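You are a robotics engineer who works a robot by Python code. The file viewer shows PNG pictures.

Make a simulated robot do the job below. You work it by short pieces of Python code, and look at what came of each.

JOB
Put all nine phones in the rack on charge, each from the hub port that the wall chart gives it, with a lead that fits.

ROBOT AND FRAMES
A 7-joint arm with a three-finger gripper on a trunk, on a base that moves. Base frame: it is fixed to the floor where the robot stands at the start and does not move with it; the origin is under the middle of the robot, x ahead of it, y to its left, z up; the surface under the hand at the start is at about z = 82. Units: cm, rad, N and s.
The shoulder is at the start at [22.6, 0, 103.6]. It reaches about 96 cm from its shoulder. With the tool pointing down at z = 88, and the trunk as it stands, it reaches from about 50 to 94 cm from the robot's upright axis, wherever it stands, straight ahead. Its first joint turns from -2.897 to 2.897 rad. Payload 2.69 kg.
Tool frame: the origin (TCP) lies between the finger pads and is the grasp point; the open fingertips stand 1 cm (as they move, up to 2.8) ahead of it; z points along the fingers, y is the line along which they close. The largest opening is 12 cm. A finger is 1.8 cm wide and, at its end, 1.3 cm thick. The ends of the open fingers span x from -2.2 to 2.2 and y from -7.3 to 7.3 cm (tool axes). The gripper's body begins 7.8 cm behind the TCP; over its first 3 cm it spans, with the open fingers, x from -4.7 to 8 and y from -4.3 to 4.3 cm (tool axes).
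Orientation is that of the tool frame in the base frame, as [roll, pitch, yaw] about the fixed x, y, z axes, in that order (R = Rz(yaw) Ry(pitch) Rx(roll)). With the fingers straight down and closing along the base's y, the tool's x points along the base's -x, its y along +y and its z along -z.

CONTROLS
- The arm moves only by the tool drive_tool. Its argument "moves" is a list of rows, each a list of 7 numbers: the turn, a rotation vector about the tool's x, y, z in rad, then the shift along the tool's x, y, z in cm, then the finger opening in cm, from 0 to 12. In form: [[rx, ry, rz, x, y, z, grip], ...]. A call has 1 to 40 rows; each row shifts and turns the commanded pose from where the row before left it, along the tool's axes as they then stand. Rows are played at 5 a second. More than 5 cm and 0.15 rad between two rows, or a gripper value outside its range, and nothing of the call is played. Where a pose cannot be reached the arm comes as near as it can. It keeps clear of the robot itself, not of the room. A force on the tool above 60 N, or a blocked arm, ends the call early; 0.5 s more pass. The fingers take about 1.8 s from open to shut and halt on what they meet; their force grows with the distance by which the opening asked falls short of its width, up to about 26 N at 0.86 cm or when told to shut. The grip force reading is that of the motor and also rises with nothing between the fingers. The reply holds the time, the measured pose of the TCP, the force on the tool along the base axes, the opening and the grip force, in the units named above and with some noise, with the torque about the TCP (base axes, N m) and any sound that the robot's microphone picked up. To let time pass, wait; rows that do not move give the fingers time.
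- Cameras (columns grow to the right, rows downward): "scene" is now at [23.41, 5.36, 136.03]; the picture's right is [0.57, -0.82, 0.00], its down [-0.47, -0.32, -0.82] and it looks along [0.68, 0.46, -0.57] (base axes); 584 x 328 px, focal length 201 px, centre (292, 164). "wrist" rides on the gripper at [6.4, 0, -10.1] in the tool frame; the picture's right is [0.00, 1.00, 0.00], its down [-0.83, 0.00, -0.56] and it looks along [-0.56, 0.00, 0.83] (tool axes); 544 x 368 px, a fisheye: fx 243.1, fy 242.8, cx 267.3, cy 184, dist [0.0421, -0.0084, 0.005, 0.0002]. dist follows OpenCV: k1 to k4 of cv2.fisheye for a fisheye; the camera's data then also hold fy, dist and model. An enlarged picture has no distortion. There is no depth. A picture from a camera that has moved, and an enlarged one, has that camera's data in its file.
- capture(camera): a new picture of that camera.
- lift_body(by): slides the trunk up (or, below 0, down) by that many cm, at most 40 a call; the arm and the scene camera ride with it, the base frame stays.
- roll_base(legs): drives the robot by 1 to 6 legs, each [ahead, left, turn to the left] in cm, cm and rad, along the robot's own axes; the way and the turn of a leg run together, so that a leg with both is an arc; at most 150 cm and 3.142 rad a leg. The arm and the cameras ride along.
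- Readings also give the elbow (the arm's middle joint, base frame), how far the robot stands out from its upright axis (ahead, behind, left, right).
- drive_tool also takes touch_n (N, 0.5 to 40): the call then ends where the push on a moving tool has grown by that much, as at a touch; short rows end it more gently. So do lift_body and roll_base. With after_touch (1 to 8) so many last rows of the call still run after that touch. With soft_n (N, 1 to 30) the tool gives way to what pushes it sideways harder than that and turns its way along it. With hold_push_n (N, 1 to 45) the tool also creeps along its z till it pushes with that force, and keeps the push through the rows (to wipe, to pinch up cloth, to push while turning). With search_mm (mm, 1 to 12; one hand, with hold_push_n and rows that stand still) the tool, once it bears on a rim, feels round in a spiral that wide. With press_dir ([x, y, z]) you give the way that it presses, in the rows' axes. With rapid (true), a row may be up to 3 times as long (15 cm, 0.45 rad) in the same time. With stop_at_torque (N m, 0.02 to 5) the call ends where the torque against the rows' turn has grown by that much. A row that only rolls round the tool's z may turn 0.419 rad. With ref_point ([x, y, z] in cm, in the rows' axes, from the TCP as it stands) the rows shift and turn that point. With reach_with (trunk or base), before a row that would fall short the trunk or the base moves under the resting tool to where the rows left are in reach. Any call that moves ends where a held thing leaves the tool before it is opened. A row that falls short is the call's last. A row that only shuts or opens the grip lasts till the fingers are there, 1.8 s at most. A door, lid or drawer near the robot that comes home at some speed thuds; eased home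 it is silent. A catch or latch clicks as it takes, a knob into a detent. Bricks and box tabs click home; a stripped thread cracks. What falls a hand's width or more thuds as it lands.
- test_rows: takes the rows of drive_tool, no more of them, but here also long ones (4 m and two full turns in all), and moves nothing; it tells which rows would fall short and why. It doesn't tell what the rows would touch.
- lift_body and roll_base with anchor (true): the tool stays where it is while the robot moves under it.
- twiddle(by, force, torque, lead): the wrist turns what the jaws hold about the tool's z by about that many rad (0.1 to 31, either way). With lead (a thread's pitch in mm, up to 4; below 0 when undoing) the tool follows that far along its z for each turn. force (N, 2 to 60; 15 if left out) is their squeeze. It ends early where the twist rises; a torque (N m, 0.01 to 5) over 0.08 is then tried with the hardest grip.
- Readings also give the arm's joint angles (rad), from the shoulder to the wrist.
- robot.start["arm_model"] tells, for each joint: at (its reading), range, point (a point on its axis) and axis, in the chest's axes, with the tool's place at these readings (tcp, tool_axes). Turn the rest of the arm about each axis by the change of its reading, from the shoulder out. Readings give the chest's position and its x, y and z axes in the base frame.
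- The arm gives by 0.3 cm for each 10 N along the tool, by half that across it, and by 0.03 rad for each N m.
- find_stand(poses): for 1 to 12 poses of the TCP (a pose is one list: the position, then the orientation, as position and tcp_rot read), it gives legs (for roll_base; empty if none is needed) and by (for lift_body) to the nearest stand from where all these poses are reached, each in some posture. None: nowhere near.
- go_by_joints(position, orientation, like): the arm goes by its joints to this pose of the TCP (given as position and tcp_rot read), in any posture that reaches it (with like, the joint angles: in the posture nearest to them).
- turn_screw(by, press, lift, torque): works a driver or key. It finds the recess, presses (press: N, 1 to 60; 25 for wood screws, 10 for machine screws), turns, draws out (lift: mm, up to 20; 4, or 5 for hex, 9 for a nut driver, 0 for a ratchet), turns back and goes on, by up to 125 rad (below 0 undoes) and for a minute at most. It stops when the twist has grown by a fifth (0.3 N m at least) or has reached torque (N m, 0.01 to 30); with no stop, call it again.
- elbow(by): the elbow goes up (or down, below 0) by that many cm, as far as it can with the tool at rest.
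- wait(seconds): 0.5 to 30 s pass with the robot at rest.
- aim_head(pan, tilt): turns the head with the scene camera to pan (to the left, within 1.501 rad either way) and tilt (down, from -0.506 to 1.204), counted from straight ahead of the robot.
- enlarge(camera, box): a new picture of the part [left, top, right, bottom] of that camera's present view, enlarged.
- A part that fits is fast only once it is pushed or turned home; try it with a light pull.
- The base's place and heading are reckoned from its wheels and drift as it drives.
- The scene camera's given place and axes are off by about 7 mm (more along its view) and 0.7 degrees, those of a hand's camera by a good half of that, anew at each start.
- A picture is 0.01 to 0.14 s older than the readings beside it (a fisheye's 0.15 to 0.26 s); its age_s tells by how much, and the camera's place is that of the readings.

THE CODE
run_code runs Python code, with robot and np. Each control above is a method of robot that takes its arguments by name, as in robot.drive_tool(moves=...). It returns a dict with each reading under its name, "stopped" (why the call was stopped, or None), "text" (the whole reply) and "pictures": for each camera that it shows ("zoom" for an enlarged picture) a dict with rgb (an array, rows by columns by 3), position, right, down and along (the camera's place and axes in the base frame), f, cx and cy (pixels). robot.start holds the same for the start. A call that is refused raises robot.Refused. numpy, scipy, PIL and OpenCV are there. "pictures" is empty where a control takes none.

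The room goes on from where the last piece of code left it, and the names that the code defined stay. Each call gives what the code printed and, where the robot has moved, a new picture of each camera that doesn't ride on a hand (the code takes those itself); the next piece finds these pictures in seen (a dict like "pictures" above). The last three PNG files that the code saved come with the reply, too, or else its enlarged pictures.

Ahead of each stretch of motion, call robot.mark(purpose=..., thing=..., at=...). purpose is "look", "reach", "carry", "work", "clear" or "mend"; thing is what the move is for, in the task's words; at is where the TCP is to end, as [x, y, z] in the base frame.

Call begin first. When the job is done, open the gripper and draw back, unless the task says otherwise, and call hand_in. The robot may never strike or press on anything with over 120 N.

Request:
begin()

```text
The code runs in /workdir/runs/start0.
time: 0.0
position: [53.07, -8.27, 107.11]
tcp_rot: [-3.141, 0.0, 3.141]
wrist_force: [-1.2, -0.2, -0.2]
torque: [0.02, -0.02, 0.0]
opening: 11.99
grip_force: 0.0
joint angles: [1.421, 1.881, -0.923, 2.112, -0.937, 1.913, -2.232]
elbow: [30.65, -33.11, 116.5]
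trunk travel left (down, up): [-61.3, 0.0]
robot x, y, heading: [0.1, 0.08, -0.001]
stands out: [58.1, 30.6, 30.6, 40.1]
chest position: [12.59, -0.04, 103.6]
chest axes: [[1.0, 0.0, 0.0], [0.0, 1.0, 0.0], [0.0, 0.0, 1.0]]
head pan, tilt: [0.6, 0.611]
at 0 s; pictures: scene
```

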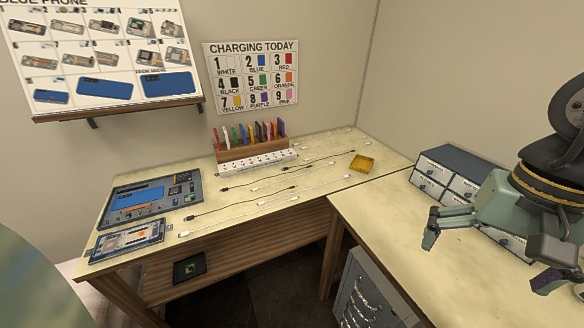

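```python
print(robot.start.keys())
for k,v in robot.start.items():
    if k not in('pictures',): print(k, v)
p=robot.start['pictures']['scene']
print({k:v for k,v in p.items() if k!='rgb'})
from PIL import Image
def save(pic,name,scale=1):
    im=Image.fromarray(pic['rgb'])
    if scale!=1: im=im.resize((int(im.width*scale),int(im.height*scale)),Image.LANCZOS)
    im.save(name)
r=robot.enlarge(camera='scene',box=[195,35,305,120]); save(r['pictures']['zoom'],'chart.png'); print(r['pictures']['zoom']['rgb'].shape)
r=robot.enlarge(camera='scene',box=[200,110,310,185]); save(r['pictures']['zoom'],'rack.png')
r=robot.enlarge(camera='scene',box=[160,110,400,250]); save(r['pictures']['zoom'],'leads.png')
```

```text
dict_keys(['stopped', 'text', 'time', 'position', 'tcp_rot', 'wrist_force', 'torque', 'opening', 'grip_force', 'joint angles', 'elbow', 'trunk travel left (down, up)', 'robot x, y, heading', 'stands out', 'chest position', 'chest axes', 'head pan, tilt', 'pictures', 'arm_model'])
stopped None
text time: 0.0
position: [53.07, -8.27, 107.11]
tcp_rot: [-3.141, 0.0, 3.141]
wrist_force: [-1.2, -0.2, -0.2]
torque: [0.02, -0.02, 0.0]
opening: 11.99
grip_force: 0.0
joint angles: [1.421, 1.881, -0.923, 2.112, -0.937, 1.913, -2.232]
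elbow: [30.65, -33.11, 116.5]
trunk travel left (down, up): [-61.3, 0.0]
robot x, y, heading: [0.1, 0.08, -0.001]
stands out: [58.1, 30.6, 30.6, 40.1]
chest position: [12.59, -0.04, 103.6]
chest axes: [[1.0, 0.0, 0.0], [0.0, 1.0, 0.0], [0.0, 0.0, 1.0]]
head pan, tilt: [0.6, 0.611]
time 0.0
position [53.07, -8.27, 107.11]
tcp_rot [-3.141, 0.0, 3.141]
wrist_force [-1.2, -0.2, -0.2]
torque [0.02, -0.02, 0.0]
opening 11.99
grip_force 0.0
joint angles [1.421, 1.881, -0.923, 2.112, -0.937, 1.913, -2.232]
elbow [30.65, -33.11, 116.5]
trunk travel left (down, up) [-61.3, 0.0]
robot x, y, heading [0.1, 0.08, -0.001]
stands out [58.1, 30.6, 30.6, 40.1]
chest position [12.59, -0.04, 103.6]
chest axes [[1.0, 0.0, 0.0], [0.0, 1.0, 0.0], [0.0, 0.0, 1.0]]
head pan, tilt [0.6, 0.611]
arm_model {'at': [1.4207, 1.88094, -0.92276, 2.11185, -0.93724, 1.91306, -2.23228], 'range': [[-2.86234, 2.86234], [-1.15192, 2.16421], [-2.56563, 2.56563], [0.03491, 2.56563], [-2.86234, 2.86234], [-2.00713, 2.00713], [-3.00197, 3.00197]], 'point': [[10.0, 0.0, 10.0], [10.0, 0.0, 0.0], [11.54, -10.17, 3.3], [17.81, -32.83, 13.02], [26.29, -26.57, 18.85], [40.46, -8.37, 27.06], [40.46, -8.37, 20.06]], 'axis': [[0.0, 0.0, -1.0], [-0.9887, -0.1496, 0.0], [0.1425, -0.9416, 0.3052], [-0.6333, 0.1503, 0.7592], [0.5787, 0.7433, 0.3356], [-0.7891, 0.6143, 0.0], [-0.0001, 0.0, -1.0]], 'slides': [False, False, False, False, False, False, False], 'tcp': [40.46, -8.37, 3.52], 'tool_axes': [[-1.0, 0.0001, 0.0001], [0.0001, 1.0, 0.0], [-0.0001, 0.0, -1.0]]}
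{'position': array([ 23.41,   5.36, 136.03]), 'right': array([ 0.5656, -0.8247,  0.    ]), 'down': array([-0.4735, -0.3247, -0.8187]), 'along': array([ 0.6752,  0.463 , -0.5742]), 'f': 200.8, 'cx': 292.0, 'cy': 164.0, 'age_s': 0.124}
(328, 584, 3)
at 0 s; pictures: chart.png, rack.png, leads.png
```

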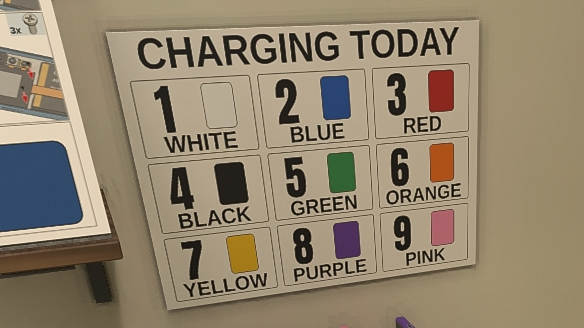

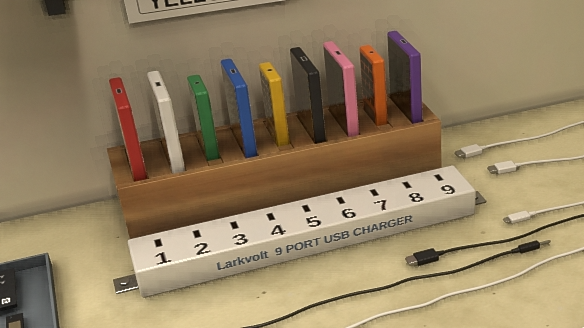

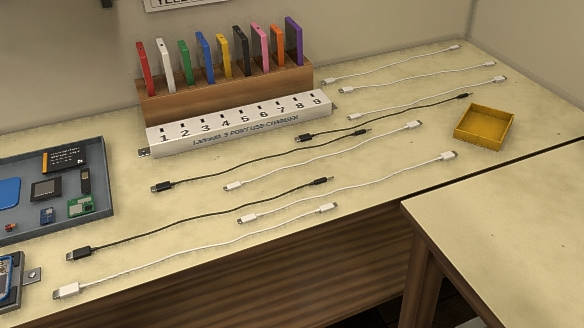

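```python
import cv2, json
from scipy.spatial.transform import Rotation as Rot
np.set_printoptions(precision=2,suppress=True,linewidth=160)
def ray(p,u,v):
    if p.get('model','')=='fisheye' or 'dist' in p and p.get('dist') is not None and len(p['dist'])==4:
        K=np.array([[p['f'],0,p['cx']],[0,p['fy'],p['cy']],[0,0,1]])
        x,y=cv2.fisheye.undistortPoints(np.array([[[u,v]]],float),K,np.array(p['dist'],float))[0,0]
    else:
        x=(u-p['cx'])/p['f']; y=(v-p['cy'])/p.get('fy',p['f'])
    d=np.array(p['along'])+x*np.array(p['right'])+y*np.array(p['down'])
    return np.array(p['position'],float), d/np.linalg.norm(d)
def onz(p,u,v,z):
    o,d=ray(p,u,v); return o+d*(z-o[2])/d[2]
p0=robot.start['pictures']['scene']
for n,(u,v) in dict(fl=(74,279),corner=(414,165),t2=(327,197),back=(354,125),backl=(113,175),hubL=(220,177),hubR=(297,158),rackL=(215,150),tray=(362,165),lead1=(183,234),lead1b=(296,198),leadfar=(350,129), t2b=(440,328),leg=(324,298)).items():
    print(n,onz(p0,u,v,82))
print(onz(p0,324,298,0))
save(p0,'s0.png',2)
r=robot.enlarge(camera='scene',box=[0,150,300,328]); save(r['pictures']['zoom'],'a.png',1.5)
r=robot.enlarge(camera='scene',box=[280,130,584,328]); save(r['pictures']['zoom'],'b.png',1.5)
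print({k:v for k,v in r['pictures']['zoom'].items() if k!='rgb'})
```

```text
fl [12.53 66.09 82.  ]
corner [118.38   1.65  82.  ]
t2 [76.47 25.63 82.  ]
back [145.97  40.68  82.  ]
backl [ 36.07 108.38  82.  ]
hubL [61.46 68.91 82.  ]
hubR [92.55 49.8  82.  ]
rackL [74.74 89.14 82.  ]
tray [104.7   21.61  82.  ]
lead1 [36.18 55.49 82.  ]
lead1b [69.37 35.04 82.  ]
leadfar [138.75  40.59  82.  ]
t2b [ 54.07 -12.47  82.  ]
leg [45.08 10.9  82.  ]
[77.96 19.31  0.  ]
{'position': array([ 23.41,   5.36, 136.03]), 'right': array([ 0.57, -0.82,  0.  ]), 'down': array([-0.47, -0.32, -0.82]), 'along': array([ 0.68,  0.46, -0.57]), 'f': 332.7, 'cx': 100.3, 'cy': 56.3, 'age_s': 0.124}
at 0 s; pictures: s0.png, a.png, b.png
```

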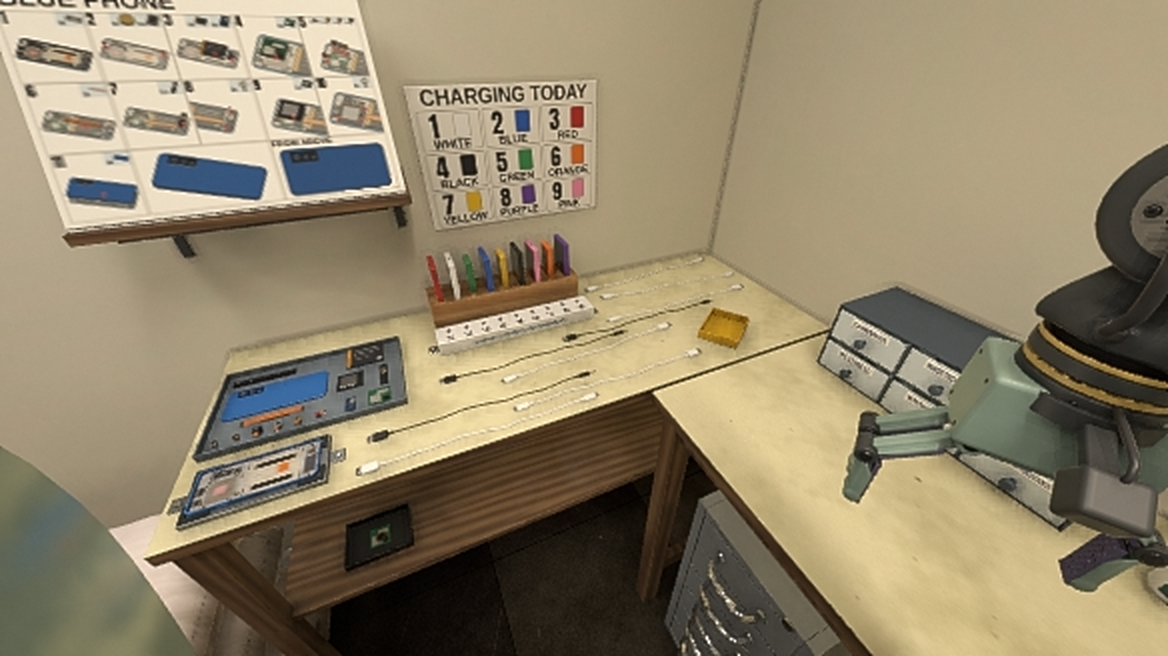

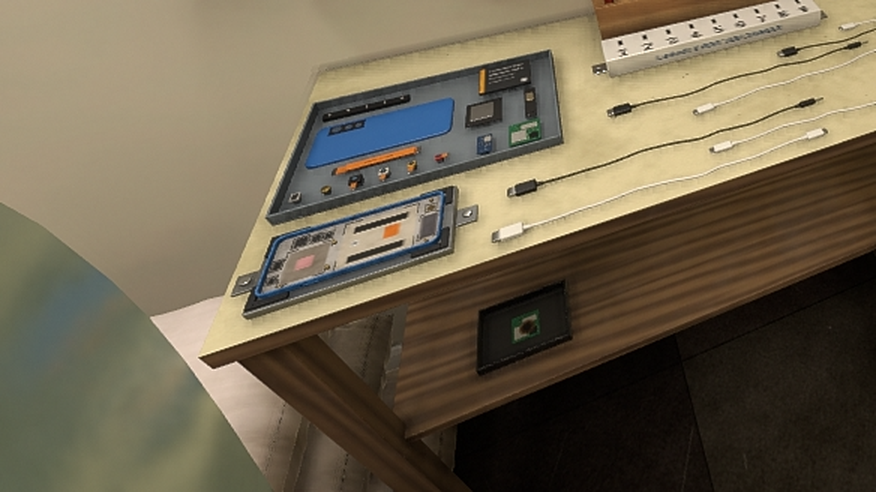

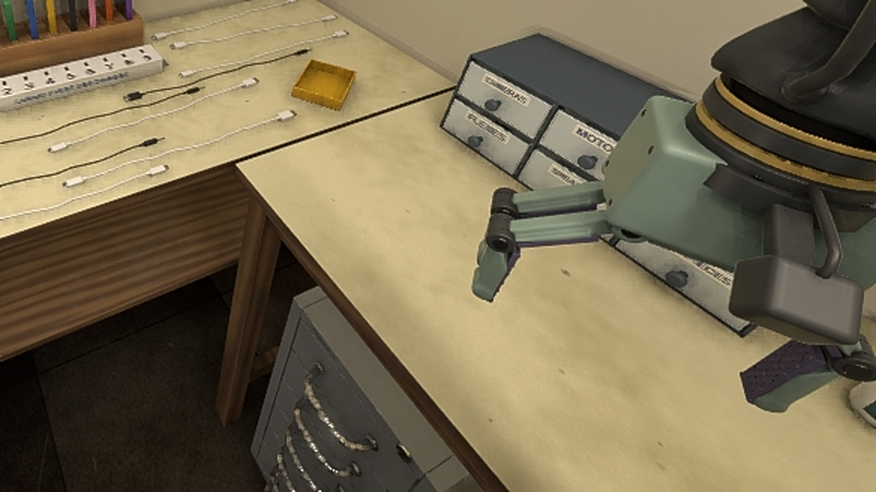

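```python
def zoom(cam,box):
    return robot.enlarge(camera=cam,box=[float(b) for b in box])['pictures']['zoom']
def zc(cam,u,v,k=6):
    W,H=(584,328) if cam=='scene' else (544,368)
    w,h=W/k,H/k
    l=min(max(u-w/2,0),W-w); t=min(max(v-h/2,0),H-h)
    return zoom(cam,[l,t,l+w,t+h])
Z0={}
Z0['ph']=zc('scene',250,135); save(Z0['ph'],'a.png',2)
Z0['hub']=zc('scene',258,163); save(Z0['hub'],'b.png',2)
Z0['far']=zc('scene',330,145); save(Z0['far'],'c.png',2)
Z0['mid']=zc('scene',310,185);Z0['left']=zc('scene',215,213)
```

```text
at 0 s; pictures: a.png, b.png, c.png
```

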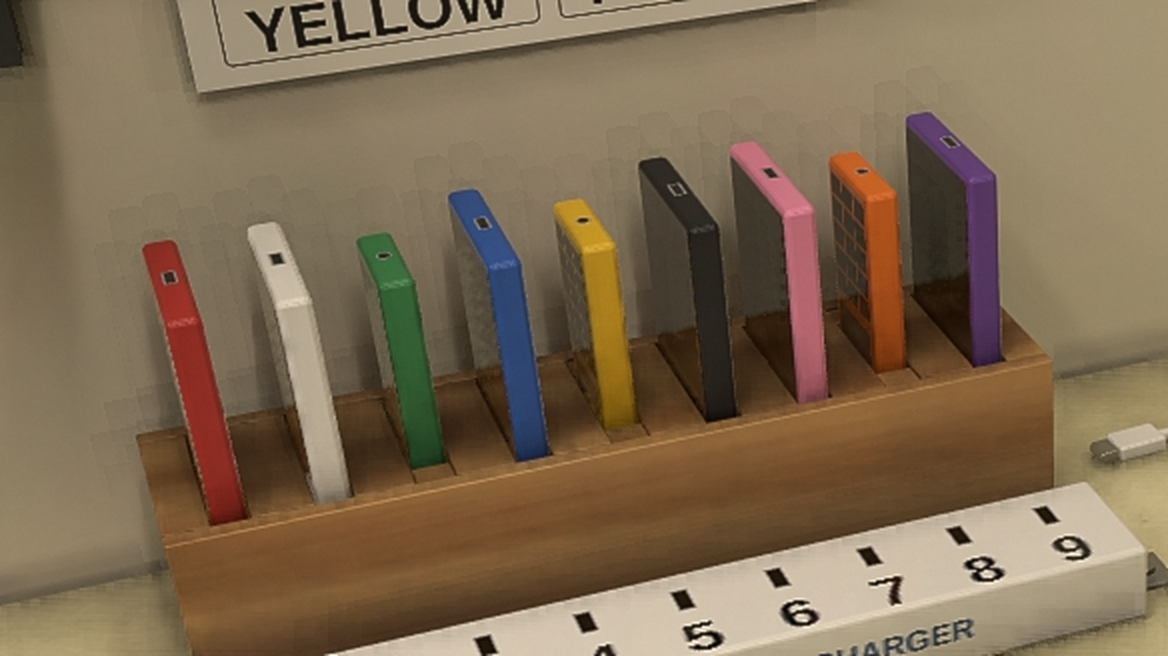

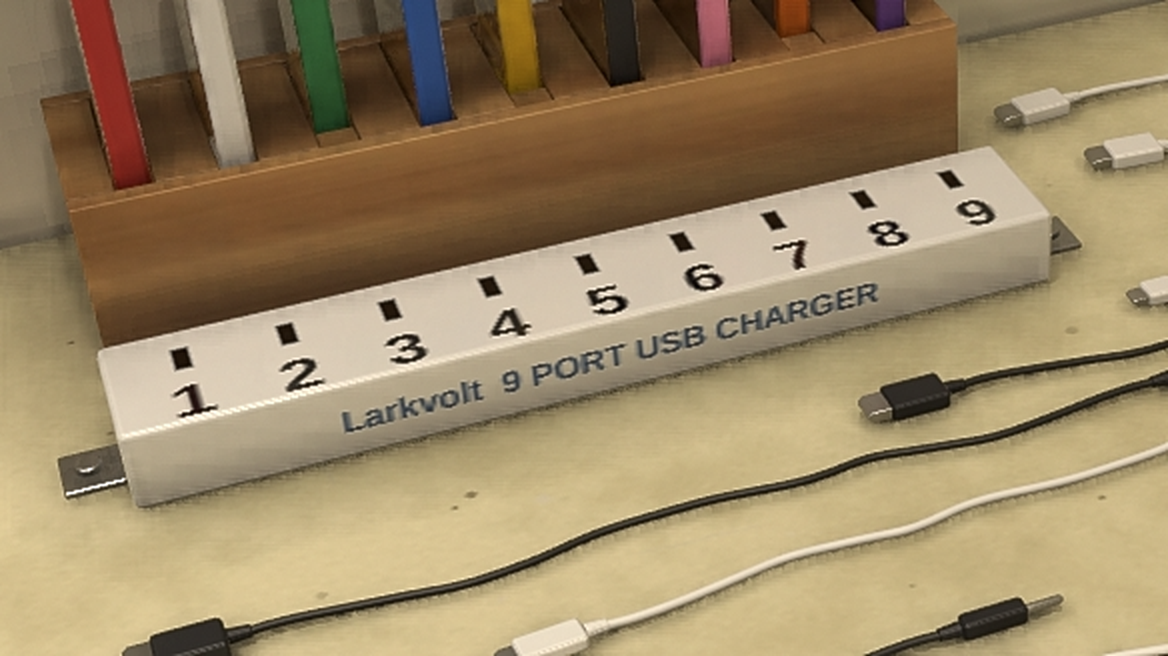

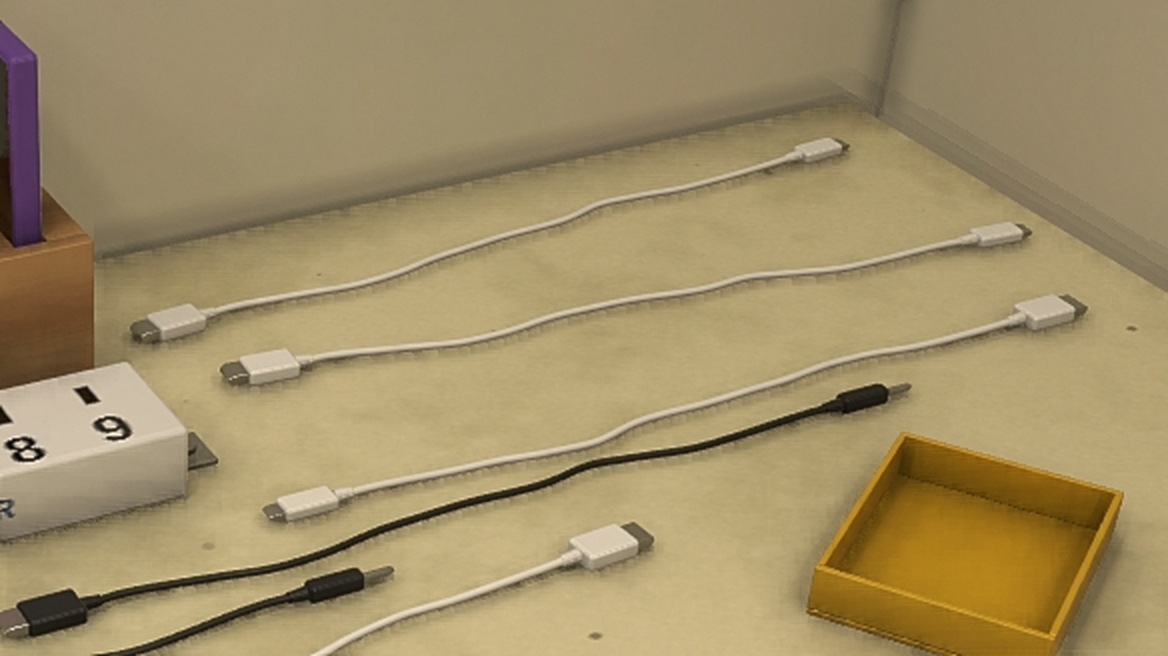

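```python
r=robot.capture(camera='wrist'); w0=r['pictures']['wrist']; save(w0,'a.png',2)
print({k:v for k,v in w0.items() if k!='rgb'})
save(Z0['mid'],'b.png',2); save(Z0['left'],'c.png',2)
AM=robot.start['arm_model']
Q0=np.array(AM['at']); PT=np.array(AM['point']); AX=np.array(AM['axis']); AX=AX/np.linalg.norm(AX,axis=1)[:,None]; RNG=np.array(AM['range'])
def fk(q,full=False):
    R=np.eye(3); t=np.zeros(3); pts=[]; axs=[]
    for i in range(7):
        pts.append(R@PT[i]+t); axs.append(R@AX[i])
        Ri=Rot.from_rotvec(AX[i]*(q[i]-Q0[i])).as_matrix()
        ti=PT[i]-Ri@PT[i]
        t=R@ti+t; R=R@Ri
    p=R@np.array(AM['tcp'])+t; Rt=R@np.array(AM['tool_axes']).T
    return (p,Rt,np.array(pts),np.array(axs)) if full else (p,Rt)
for q in [np.zeros(7)]:
    p,Rt,pts,axs=fk(q,True); print(p,Rt,pts,axs,sep='\n')
```

```text
{'position': array([ 46.53,  -8.43, 117.32]), 'right': array([-0.,  1., -0.]), 'down': array([0.83, 0.  , 0.56]), 'along': array([ 0.56,  0.  , -0.83]), 'f': 243.1, 'cx': 267.3, 'cy': 184.0, 'fy': 242.8, 'dist': array([ 0.04, -0.01,  0.01,  0.  ]), 'model': 'fisheye', 'age_s': 0.255}
[ 10.01  -0.   -95.54]
[[-1.  0. -0.]
 [ 0.  1. -0.]
 [ 0. -0. -1.]]
[[ 10.     0.    10.  ]
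 [ 10.     0.     0.  ]
 [ 10.     0.   -10.8 ]
 [ 13.53  -0.   -36.  ]
 [ 10.     0.   -47.51]
 [ 10.01  -0.   -72.  ]
 [ 10.    -0.   -79.  ]]
[[ 0.  0. -1.]
 [ 0. -1.  0.]
 [-0.  0. -1.]
 [ 0. -1.  0.]
 [-0. -0. -1.]
 [-0. -1.  0.]
 [-0. -0. -1.]]
at 0 s; pictures: a.png, b.png, c.png
```

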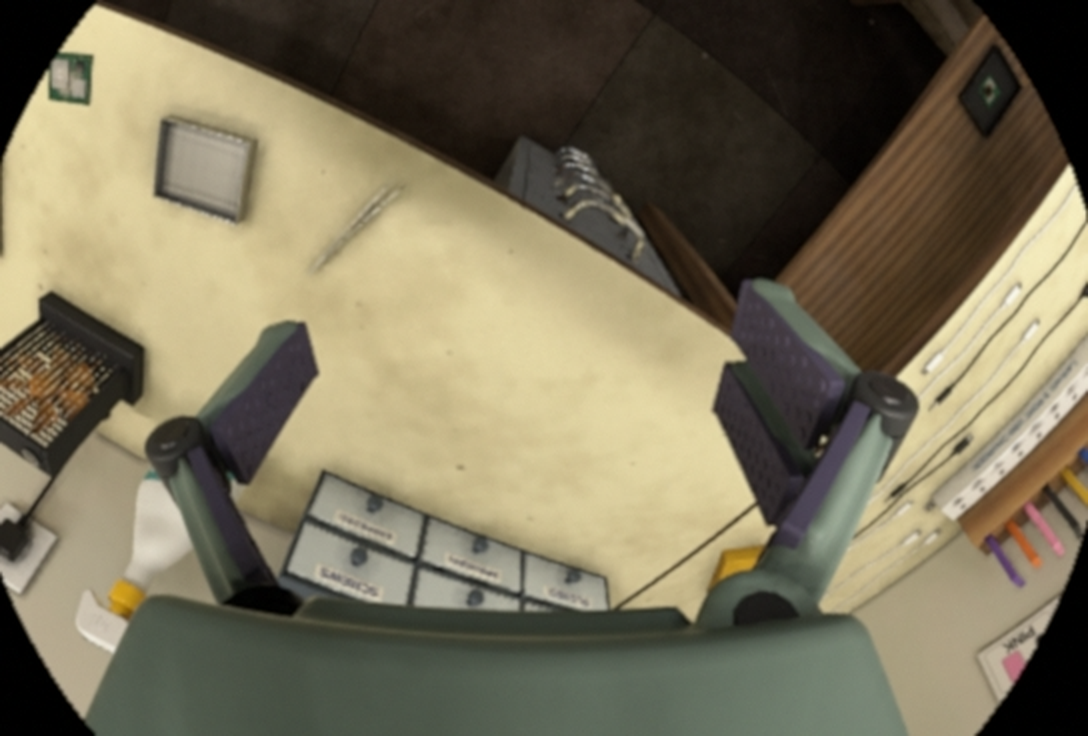

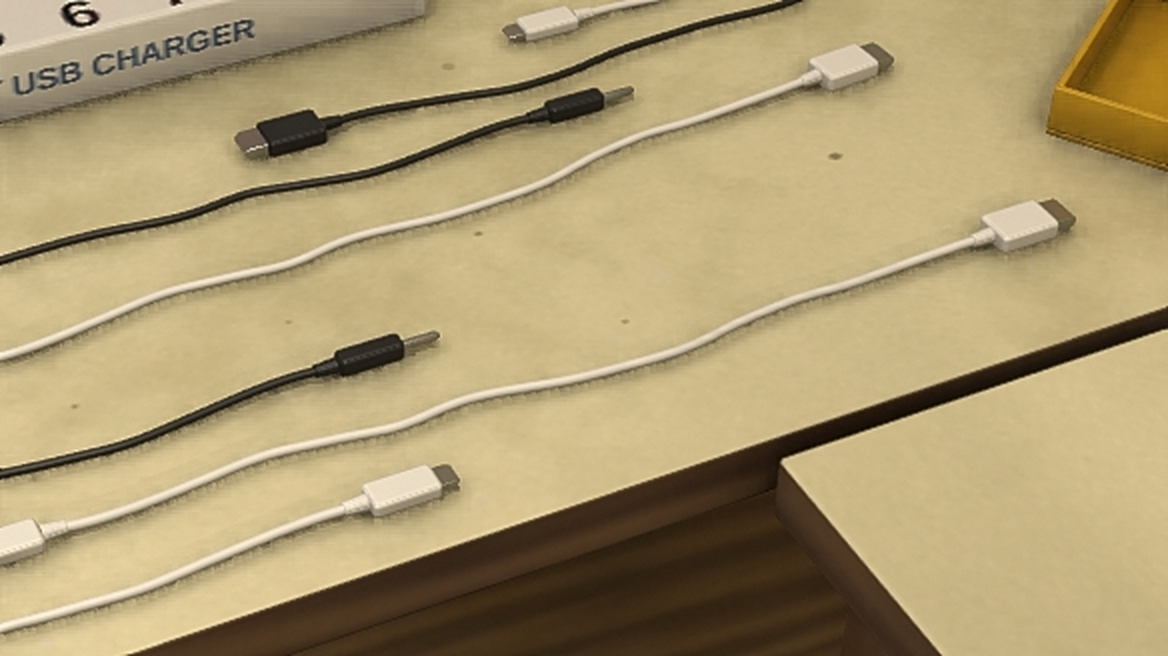

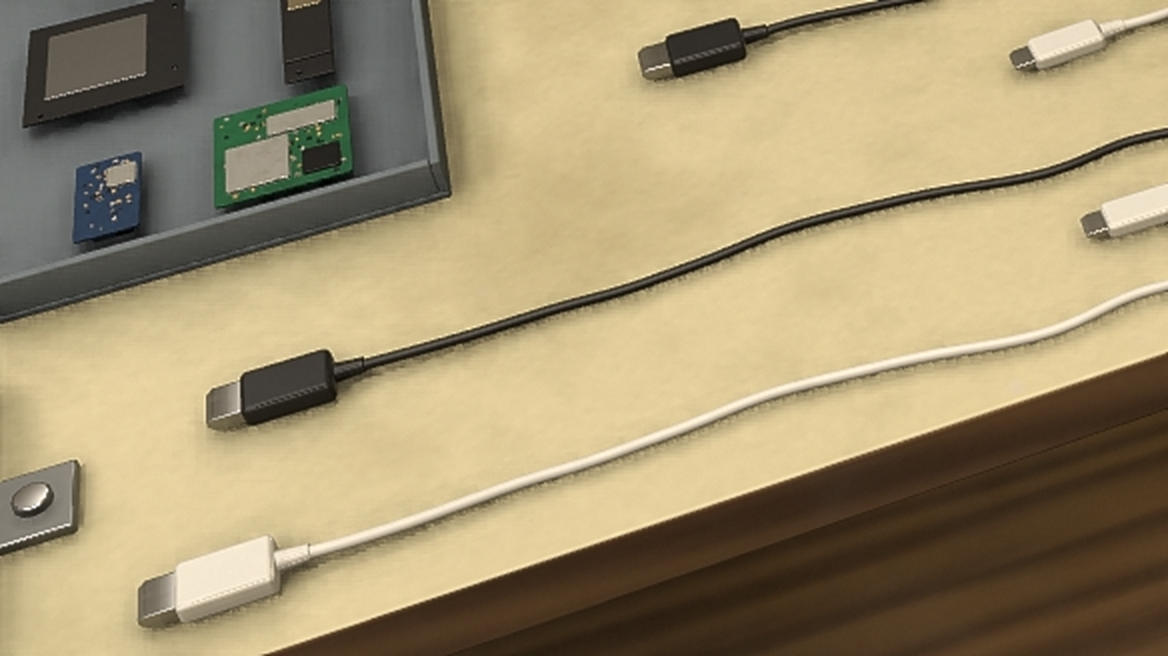

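```python
O=onz(p0,74,279,82); c=onz(p0,414,165,82); A=(c-O)/np.linalg.norm(c-O); B=np.array([-A[1],A[0],0]); UP=np.array([0,0,1.])
def tob(p): p=np.array(p)-O; return np.array([p@A,p@B,p[2]])
def frb(a,b,h): return O+a*A+b*B+h*UP
print(A,B,np.arctan2(B[1],B[0]))
def zb(p,u,v,h,s=2): return tob(onz(p,(u+.5)/s-.5,(v+.5)/s-.5,82+h))
H=Z0['hub']
print('hub bottom',zb(H,140,505,0),zb(H,1048,278,0))
for h in (2.5,3,3.5): print(h,'top front',zb(H,120,437,h),zb(H,1050,214,h),'back',zb(H,99,352,h),zb(H,990,148,h),'ports',zb(H,181,359,h),zb(H,950,179,h))
P=Z0['ph']
for h in (6,7,8,9,10): print(h,'rack',zb(P,166,546,h),zb(P,1053,356,h),zb(P,138,435,h))
for h in (13,15,17): print(h,'ports',zb(P,169,277,h),zb(P,950,142,h), zb(P,184,322,h),zb(P,160,243,h))
F=Z0['far']
print('wall',zb(F,100,258,0),zb(F,850,105,0))
for n,p,pts in [('far',F,[(132,333),(205,315),(848,146),(222,376),(300,362),(1031,231),(264,513),(1086,306),(2,625),(910,386)]),('mid',Z0['mid'],[(236,146),(893,55),(633,92),(1075,211),(438,336),(459,476)]),('left',Z0['left'],[(140,604),(176,592),(274,560),(310,550),(208,408),(640,64),(1010,60),(1082,225)])]:
    for u,v in pts: print(n,u,v,zb(p,u,v,0.45))
print('robot',tob([0,0,82]))
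r=zoom('scene',[20,80,230,200]); save(r,'a.png',2)
save(zc('wrist',370,185,4),'b.png',2)
save(zc('wrist',135,195,4),'c.png',2)
```

```text
[ 0.85 -0.52  0.  ] [0.52 0.85 0.  ] 1.023981871131681
hub bottom [40.63 27.18  0.  ] [76.36 27.13  0.  ]
2.5 top front [40.55 28.    2.5 ] [76.78 27.92  2.5 ] back [40.57 33.67  2.5 ] [76.72 33.68  2.5 ] ports [43.26 31.97  2.5 ] [74.19 32.07  2.5 ]
3 top front [40.55 27.28  3.  ] [76.44 27.2   3.  ] back [40.57 32.9   3.  ] [76.37 32.9   3.  ] ports [43.24 31.21  3.  ] [73.87 31.31  3.  ]
3.5 top front [40.56 26.56  3.5 ] [76.09 26.48  3.5 ] back [40.57 32.12  3.5 ] [76.03 32.13  3.5 ] ports [43.22 30.45  3.5 ] [73.54 30.55  3.5 ]
6 rack [40.83 38.26  6.  ] [77.41 38.65  6.  ] [40.85 47.56  6.  ]
7 rack [40.83 36.5   7.  ] [76.65 36.88  7.  ] [40.85 45.61  7.  ]
8 rack [40.83 34.74  8.  ] [75.89 35.12  8.  ] [40.85 43.65  8.  ]
9 rack [40.83 32.99  9.  ] [75.13 33.35  9.  ] [40.85 41.7   9.  ]
10 rack [40.83 31.23 10.  ] [74.37 31.58 10.  ] [40.85 39.75 10.  ]
13 ports [43.4  46.43 13.  ] [75.99 46.42 13.  ] [43.43 42.19 13.  ] [43.46 49.79 13.  ]
15 ports [43.27 41.91 15.  ] [74.27 41.9  15.  ] [43.3  37.88 15.  ] [43.33 45.11 15.  ]
17 ports [43.15 37.39 17.  ] [72.56 37.39 17.  ] [43.18 33.57 17.  ] [43.21 40.43 17.  ]
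wall [81.35 47.08  0.  ] [124.75  46.47   0.  ]
far 132 333 [79.47 39.22  0.45]
far 205 315 [83.16 39.36  0.45]
far 848 146 [120.79  41.69   0.45]
far 222 376 [81.49 34.21  0.45]
far 300 362 [85.13 33.88  0.45]
far 1031 231 [122.86  30.47   0.45]
far 264 513 [78.35 23.98  0.45]
far 1086 306 [120.06  23.66   0.45]
far 2 625 [66.09 21.33  0.45]
far 910 386 [108.16  21.29   0.45]
mid 236 146 [65.87 21.38  0.45]
mid 893 55 [91.6  16.36  0.45]
mid 633 92 [81.06 18.35  0.45]
mid 1075 211 [91.9   5.39  0.45]
mid 438 336 [68.12  8.66  0.45]
mid 459 476 [65.86  2.42  0.45]
left 140 604 [24.41  2.69  0.45]
left 176 592 [25.26  2.71  0.45]
left 274 560 [27.59  2.72  0.45]
left 310 550 [28.45  2.67  0.45]
left 208 408 [26.05  8.84  0.45]
left 640 64 [38.97 18.34  0.45]
left 1010 60 [49.99 13.59  0.45]
left 1082 225 [50.11  5.56  0.45]
robot [ 23.66 -62.97   0.  ]
at 0 s; pictures: a.png, b.png, c.png
```

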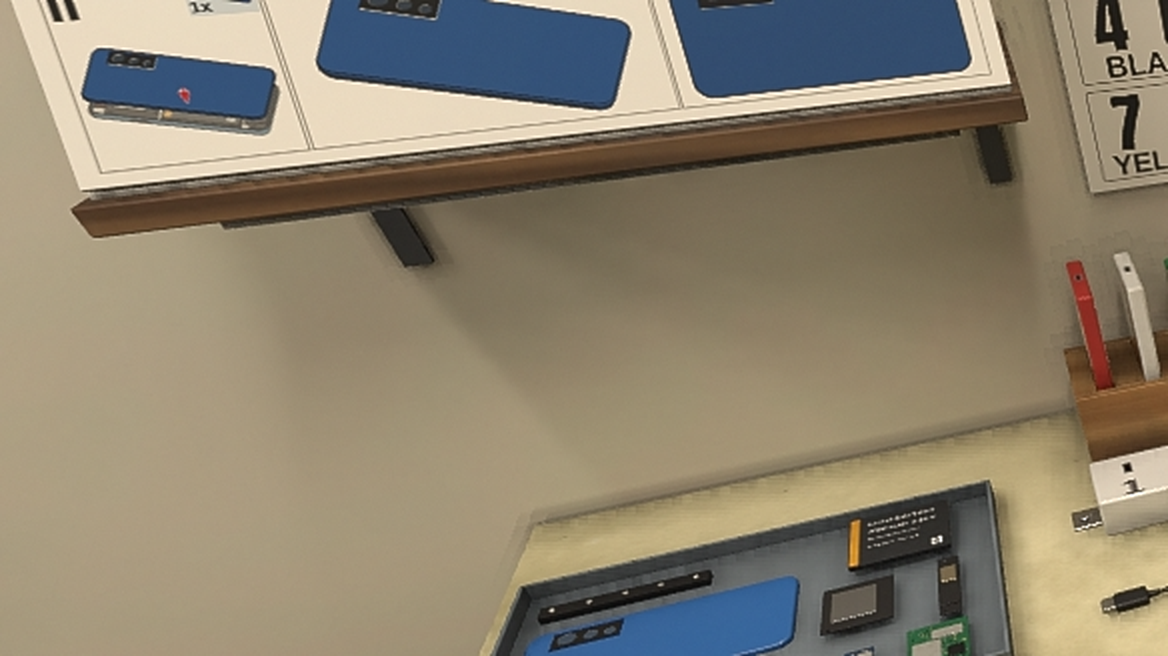

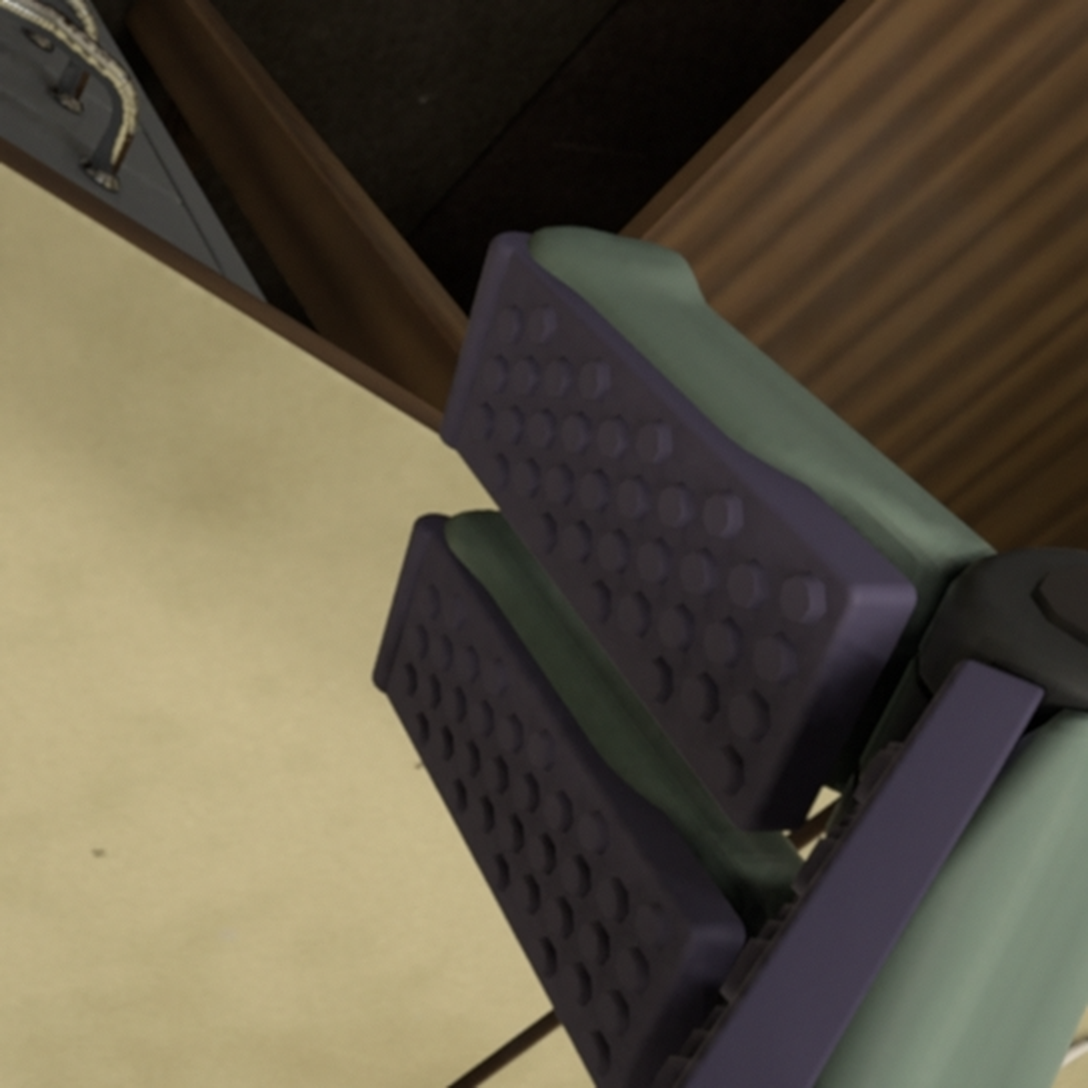

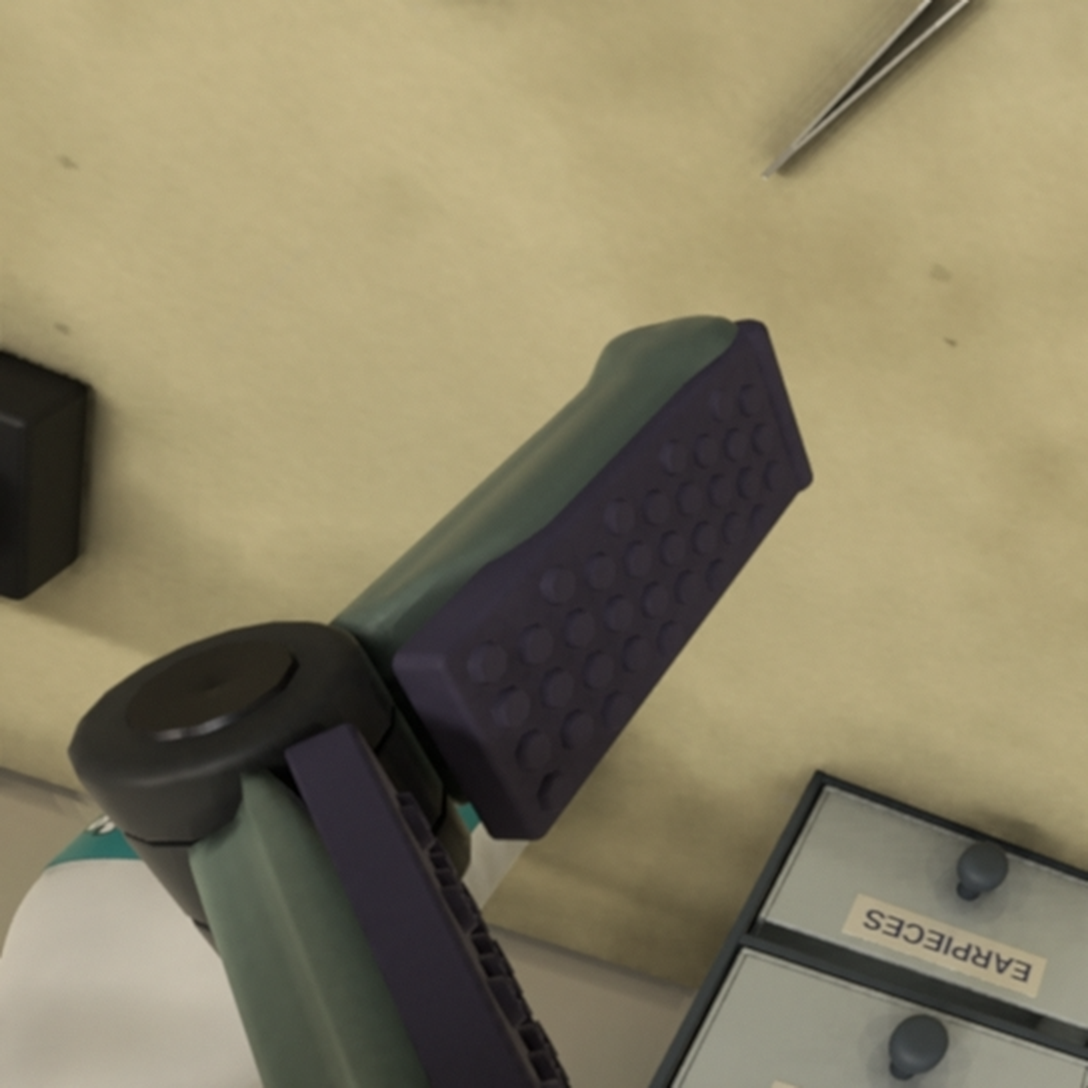

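```python
def Rof(r): return Rot.from_euler('xyz',r['tcp_rot']).as_matrix()
zp=zc('wrist',370,185,4); zt=zc('wrist',135,195,4)
print({k:v for k,v in zp.items() if k!='rgb'},zp['rgb'].shape)
st=robot.start; Rt=Rof(st); pt=np.array(st['position'])
def tool_ray(p,u,v,s=2):
    o,d=ray(p,(u+.5)/s-.5,(v+.5)/s-.5); return Rt.T@(o-pt),Rt.T@d
print(tool_ray(zp,500,500)[0])
for n,p,y,pts in [('pair',zp,6,[(497,236),(441,438),(848,590),(738,830),(418,519),(373,682),(695,928)]),('thumb',zt,-6,[(765,324),(813,484),(444,657),(545,835)])]:
    for u,v in pts:
        o,d=tool_ray(p,u,v); print(n,u,v,o+d*(y-o[1])/d[1])
def onb(p,u,v,b,s=2):
    o,d=ray(p,(u+.5)/s-.5,(v+.5)/s-.5); t=(b-(o-O)@B)/(d@B); return tob(o+d*t)
r=zoom('scene',[20,80,230,200])
print('bracket',onb(r,1003,183,47),onb(r,425,265,47))
for b in (44,40,36,32): print(b,onb(r,1026,120,b),onb(r,95,237,b))
print('chart',onb(p0,218,115,47,1),onb(p0,298,104,47,1),onb(p0,202,42,47,1))
```

```text
{'position': array([ 46.53,  -8.43, 117.32]), 'right': array([-0.,  1., -0.]), 'down': array([0.83, 0.  , 0.56]), 'along': array([ 0.56,  0.  , -0.83]), 'f': 786.3, 'cx': -113.0, 'cy': 267.8, 'age_s': 0.255} (544, 544, 3)
[  6.54  -0.17 -10.21]
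pair 497 236 [1.23 6.   2.34]
pair 441 438 [-0.75  6.    2.34]
pair 848 590 [ 1.29  6.   -2.89]
pair 738 830 [-0.57  6.   -2.92]
pair 418 519 [-1.65  6.    2.35]
pair 373 682 [-3.65  6.    2.35]
pair 695 928 [-1.44  6.   -2.95]
thumb 765 324 [ 1.03 -6.    0.05]
thumb 813 484 [-0.58 -6.    0.02]
thumb 444 657 [ 1.17 -6.   -4.25]
thumb 545 835 [-0.37 -6.   -4.22]
bracket [39.52 47.   21.78] [ 2.3  47.   21.79]
44 [42.3  44.   27.35] [-10.32  44.    27.29]
40 [42.24 40.   28.53] [-8.05 40.   28.48]
36 [42.18 36.   29.71] [-5.78 36.   29.66]
32 [42.11 32.   30.9 ] [-3.51 32.   30.85]
chart [46.09 47.   20.  ] [86.25 47.   19.54] [46.13 47.   48.3 ]
at 0 s; pictures: 016_zoom.png, 017_zoom.png, 018_zoom.png
```

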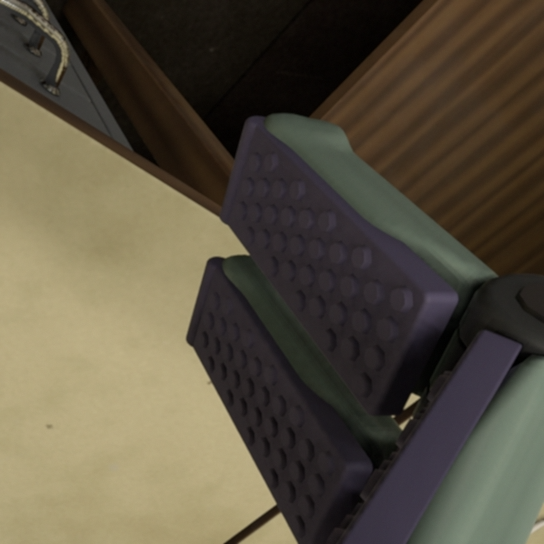

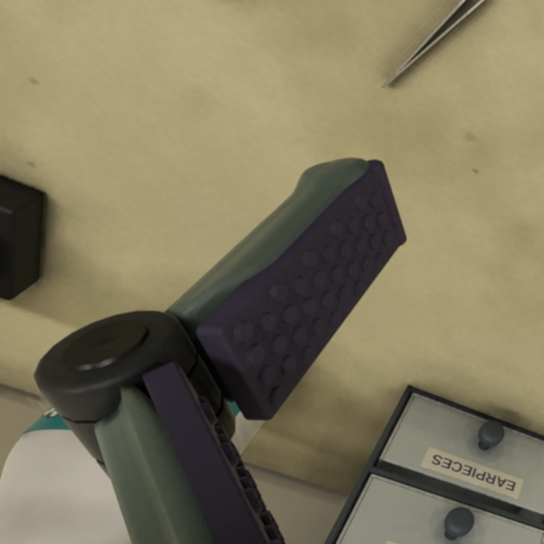

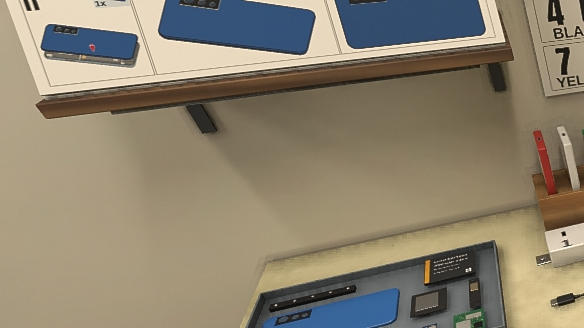

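```python
robot.mark(purpose='look',thing='the floor and the base before driving to the bench',at=[53.07,-8.27,107.11])
r=robot.aim_head(pan=0.6,tilt=1.2)
p1=robot.capture(camera='scene')['pictures']['scene']; save(p1,'a.png',2)
print({k:v for k,v in p1.items() if k!='rgb'})
```

```text
{'position': array([ 20.45,   3.33, 131.37]), 'right': array([ 0.57, -0.82,  0.  ]), 'down': array([-0.77, -0.53, -0.36]), 'along': array([ 0.3 ,  0.2 , -0.93]), 'f': 200.8, 'cx': 292.0, 'cy': 164.0, 'age_s': 0.113}
at 1 s; pictures: scene, a.png
```

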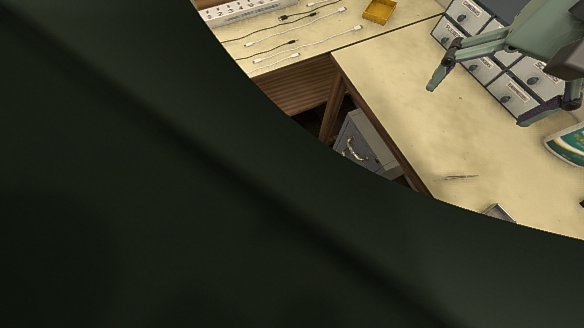

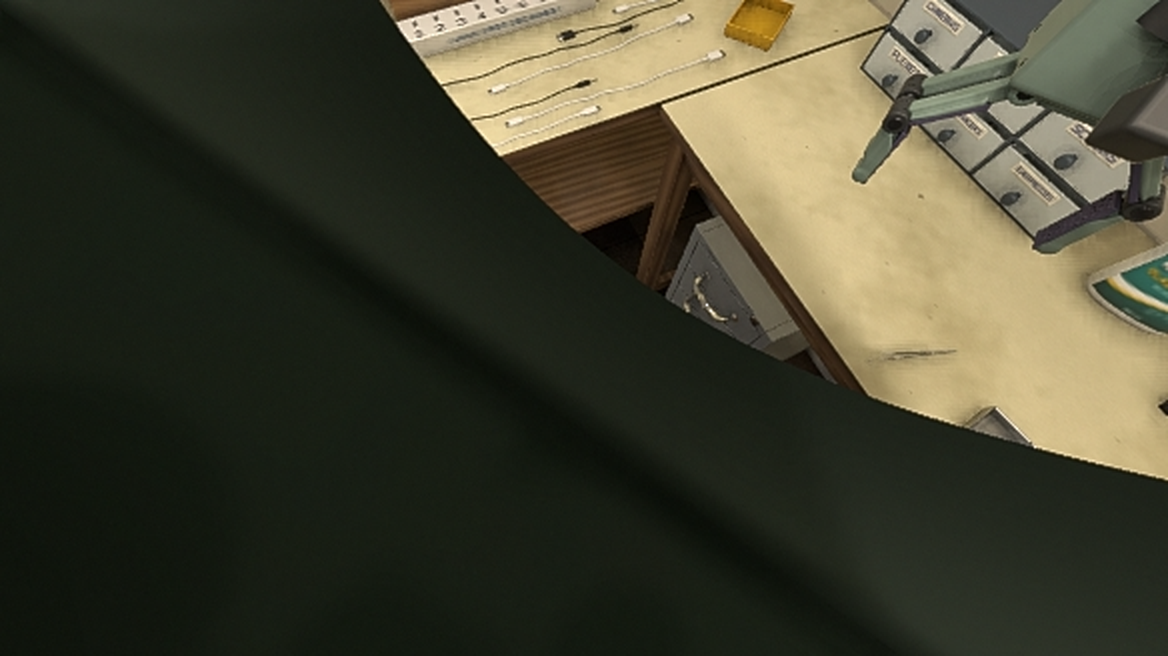

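```python
def proj(p,X):
    d=np.array(X,float)-p['position']; x,y,z=d@p['right'],d@p['down'],d@p['along']
    if p.get('model')=='fisheye':
        r=np.hypot(x,y); th=np.arctan2(r,z); k=p['dist']; td=th*(1+k[0]*th**2+k[1]*th**4+k[2]*th**6+k[3]*th**8)
        return np.array([p['cx']+p['f']*td*x/max(r,1e-9),p['cy']+p['fy']*td*y/max(r,1e-9)])
    return np.array([p['cx']+p['f']*x/z,p['cy']+p.get('fy',p['f'])*y/z])
def tri(rays):
    M=np.zeros((3,3)); v=np.zeros(3)
    for o,d in rays:
        Pm=np.eye(3)-np.outer(d,d); M+=Pm; v+=Pm@o
    X=np.linalg.solve(M,v); return X,[round(float(np.linalg.norm(np.cross(X-o,d))),3) for o,d in rays]
for X in [(30.6,30.6,3),(30.6,30.6,25),(30.6,-30.6,3),(30.6,0,3),(30.6,0,25),(21.6,21.6,3)]: print(X,proj(w0,X))
X,e=tri([ray(p1,770/2,343/2),ray(w0,525/2,137/2)]); print('cab near corner',tob(X),e)
X,e=tri([ray(p0,702/2,498/2),ray(p1,697/2,228/2)]); print('cab far corner',tob(X),e)
X,e=tri([ray(p1,734/2,318/2),ray(w0,568/2,217/2)]); print('handle',tob(X),e)
X,e=tri([ray(p0,327,197),ray(p1,664/2,106/2)]); print('table2 corner',tob(X),e)
z=zoom('wrist',[120,0,440,90]); im=np.clip((z['rgb']/255.)**0.5*255,0,255).astype(np.uint8); Image.fromarray(im).resize((im.shape[1]*2,im.shape[0]*2)).save('a.png')
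im=np.clip((w0['rgb']/255.)**0.5*255,0,255).astype(np.uint8); Image.fromarray(im).resize((im.shape[1]*2,im.shape[0]*2)).save('b.png')
```

```text
(30.6, 30.6, 3) [356.28  10.11]
(30.6, 30.6, 25) [376.01   5.35]
(30.6, -30.6, 3) [216.18   5.33]
(30.6, 0, 3) [287.53   3.79]
(30.6, 0, 25) [292.38  -4.37]
(21.6, 21.6, 3) [337.7  -11.81]
cab near corner [ 72.43 -43.58  -6.65] [0.501, 0.501]
cab far corner [ 87.81  -8.41 -31.9 ] [0.132, 0.132]
handle [ 80.92 -32.92 -27.5 ] [0.091, 0.091]
table2 corner [74.43 -2.96  1.96] [0.044, 0.044]
at 1 s; pictures: a.png, b.png
```

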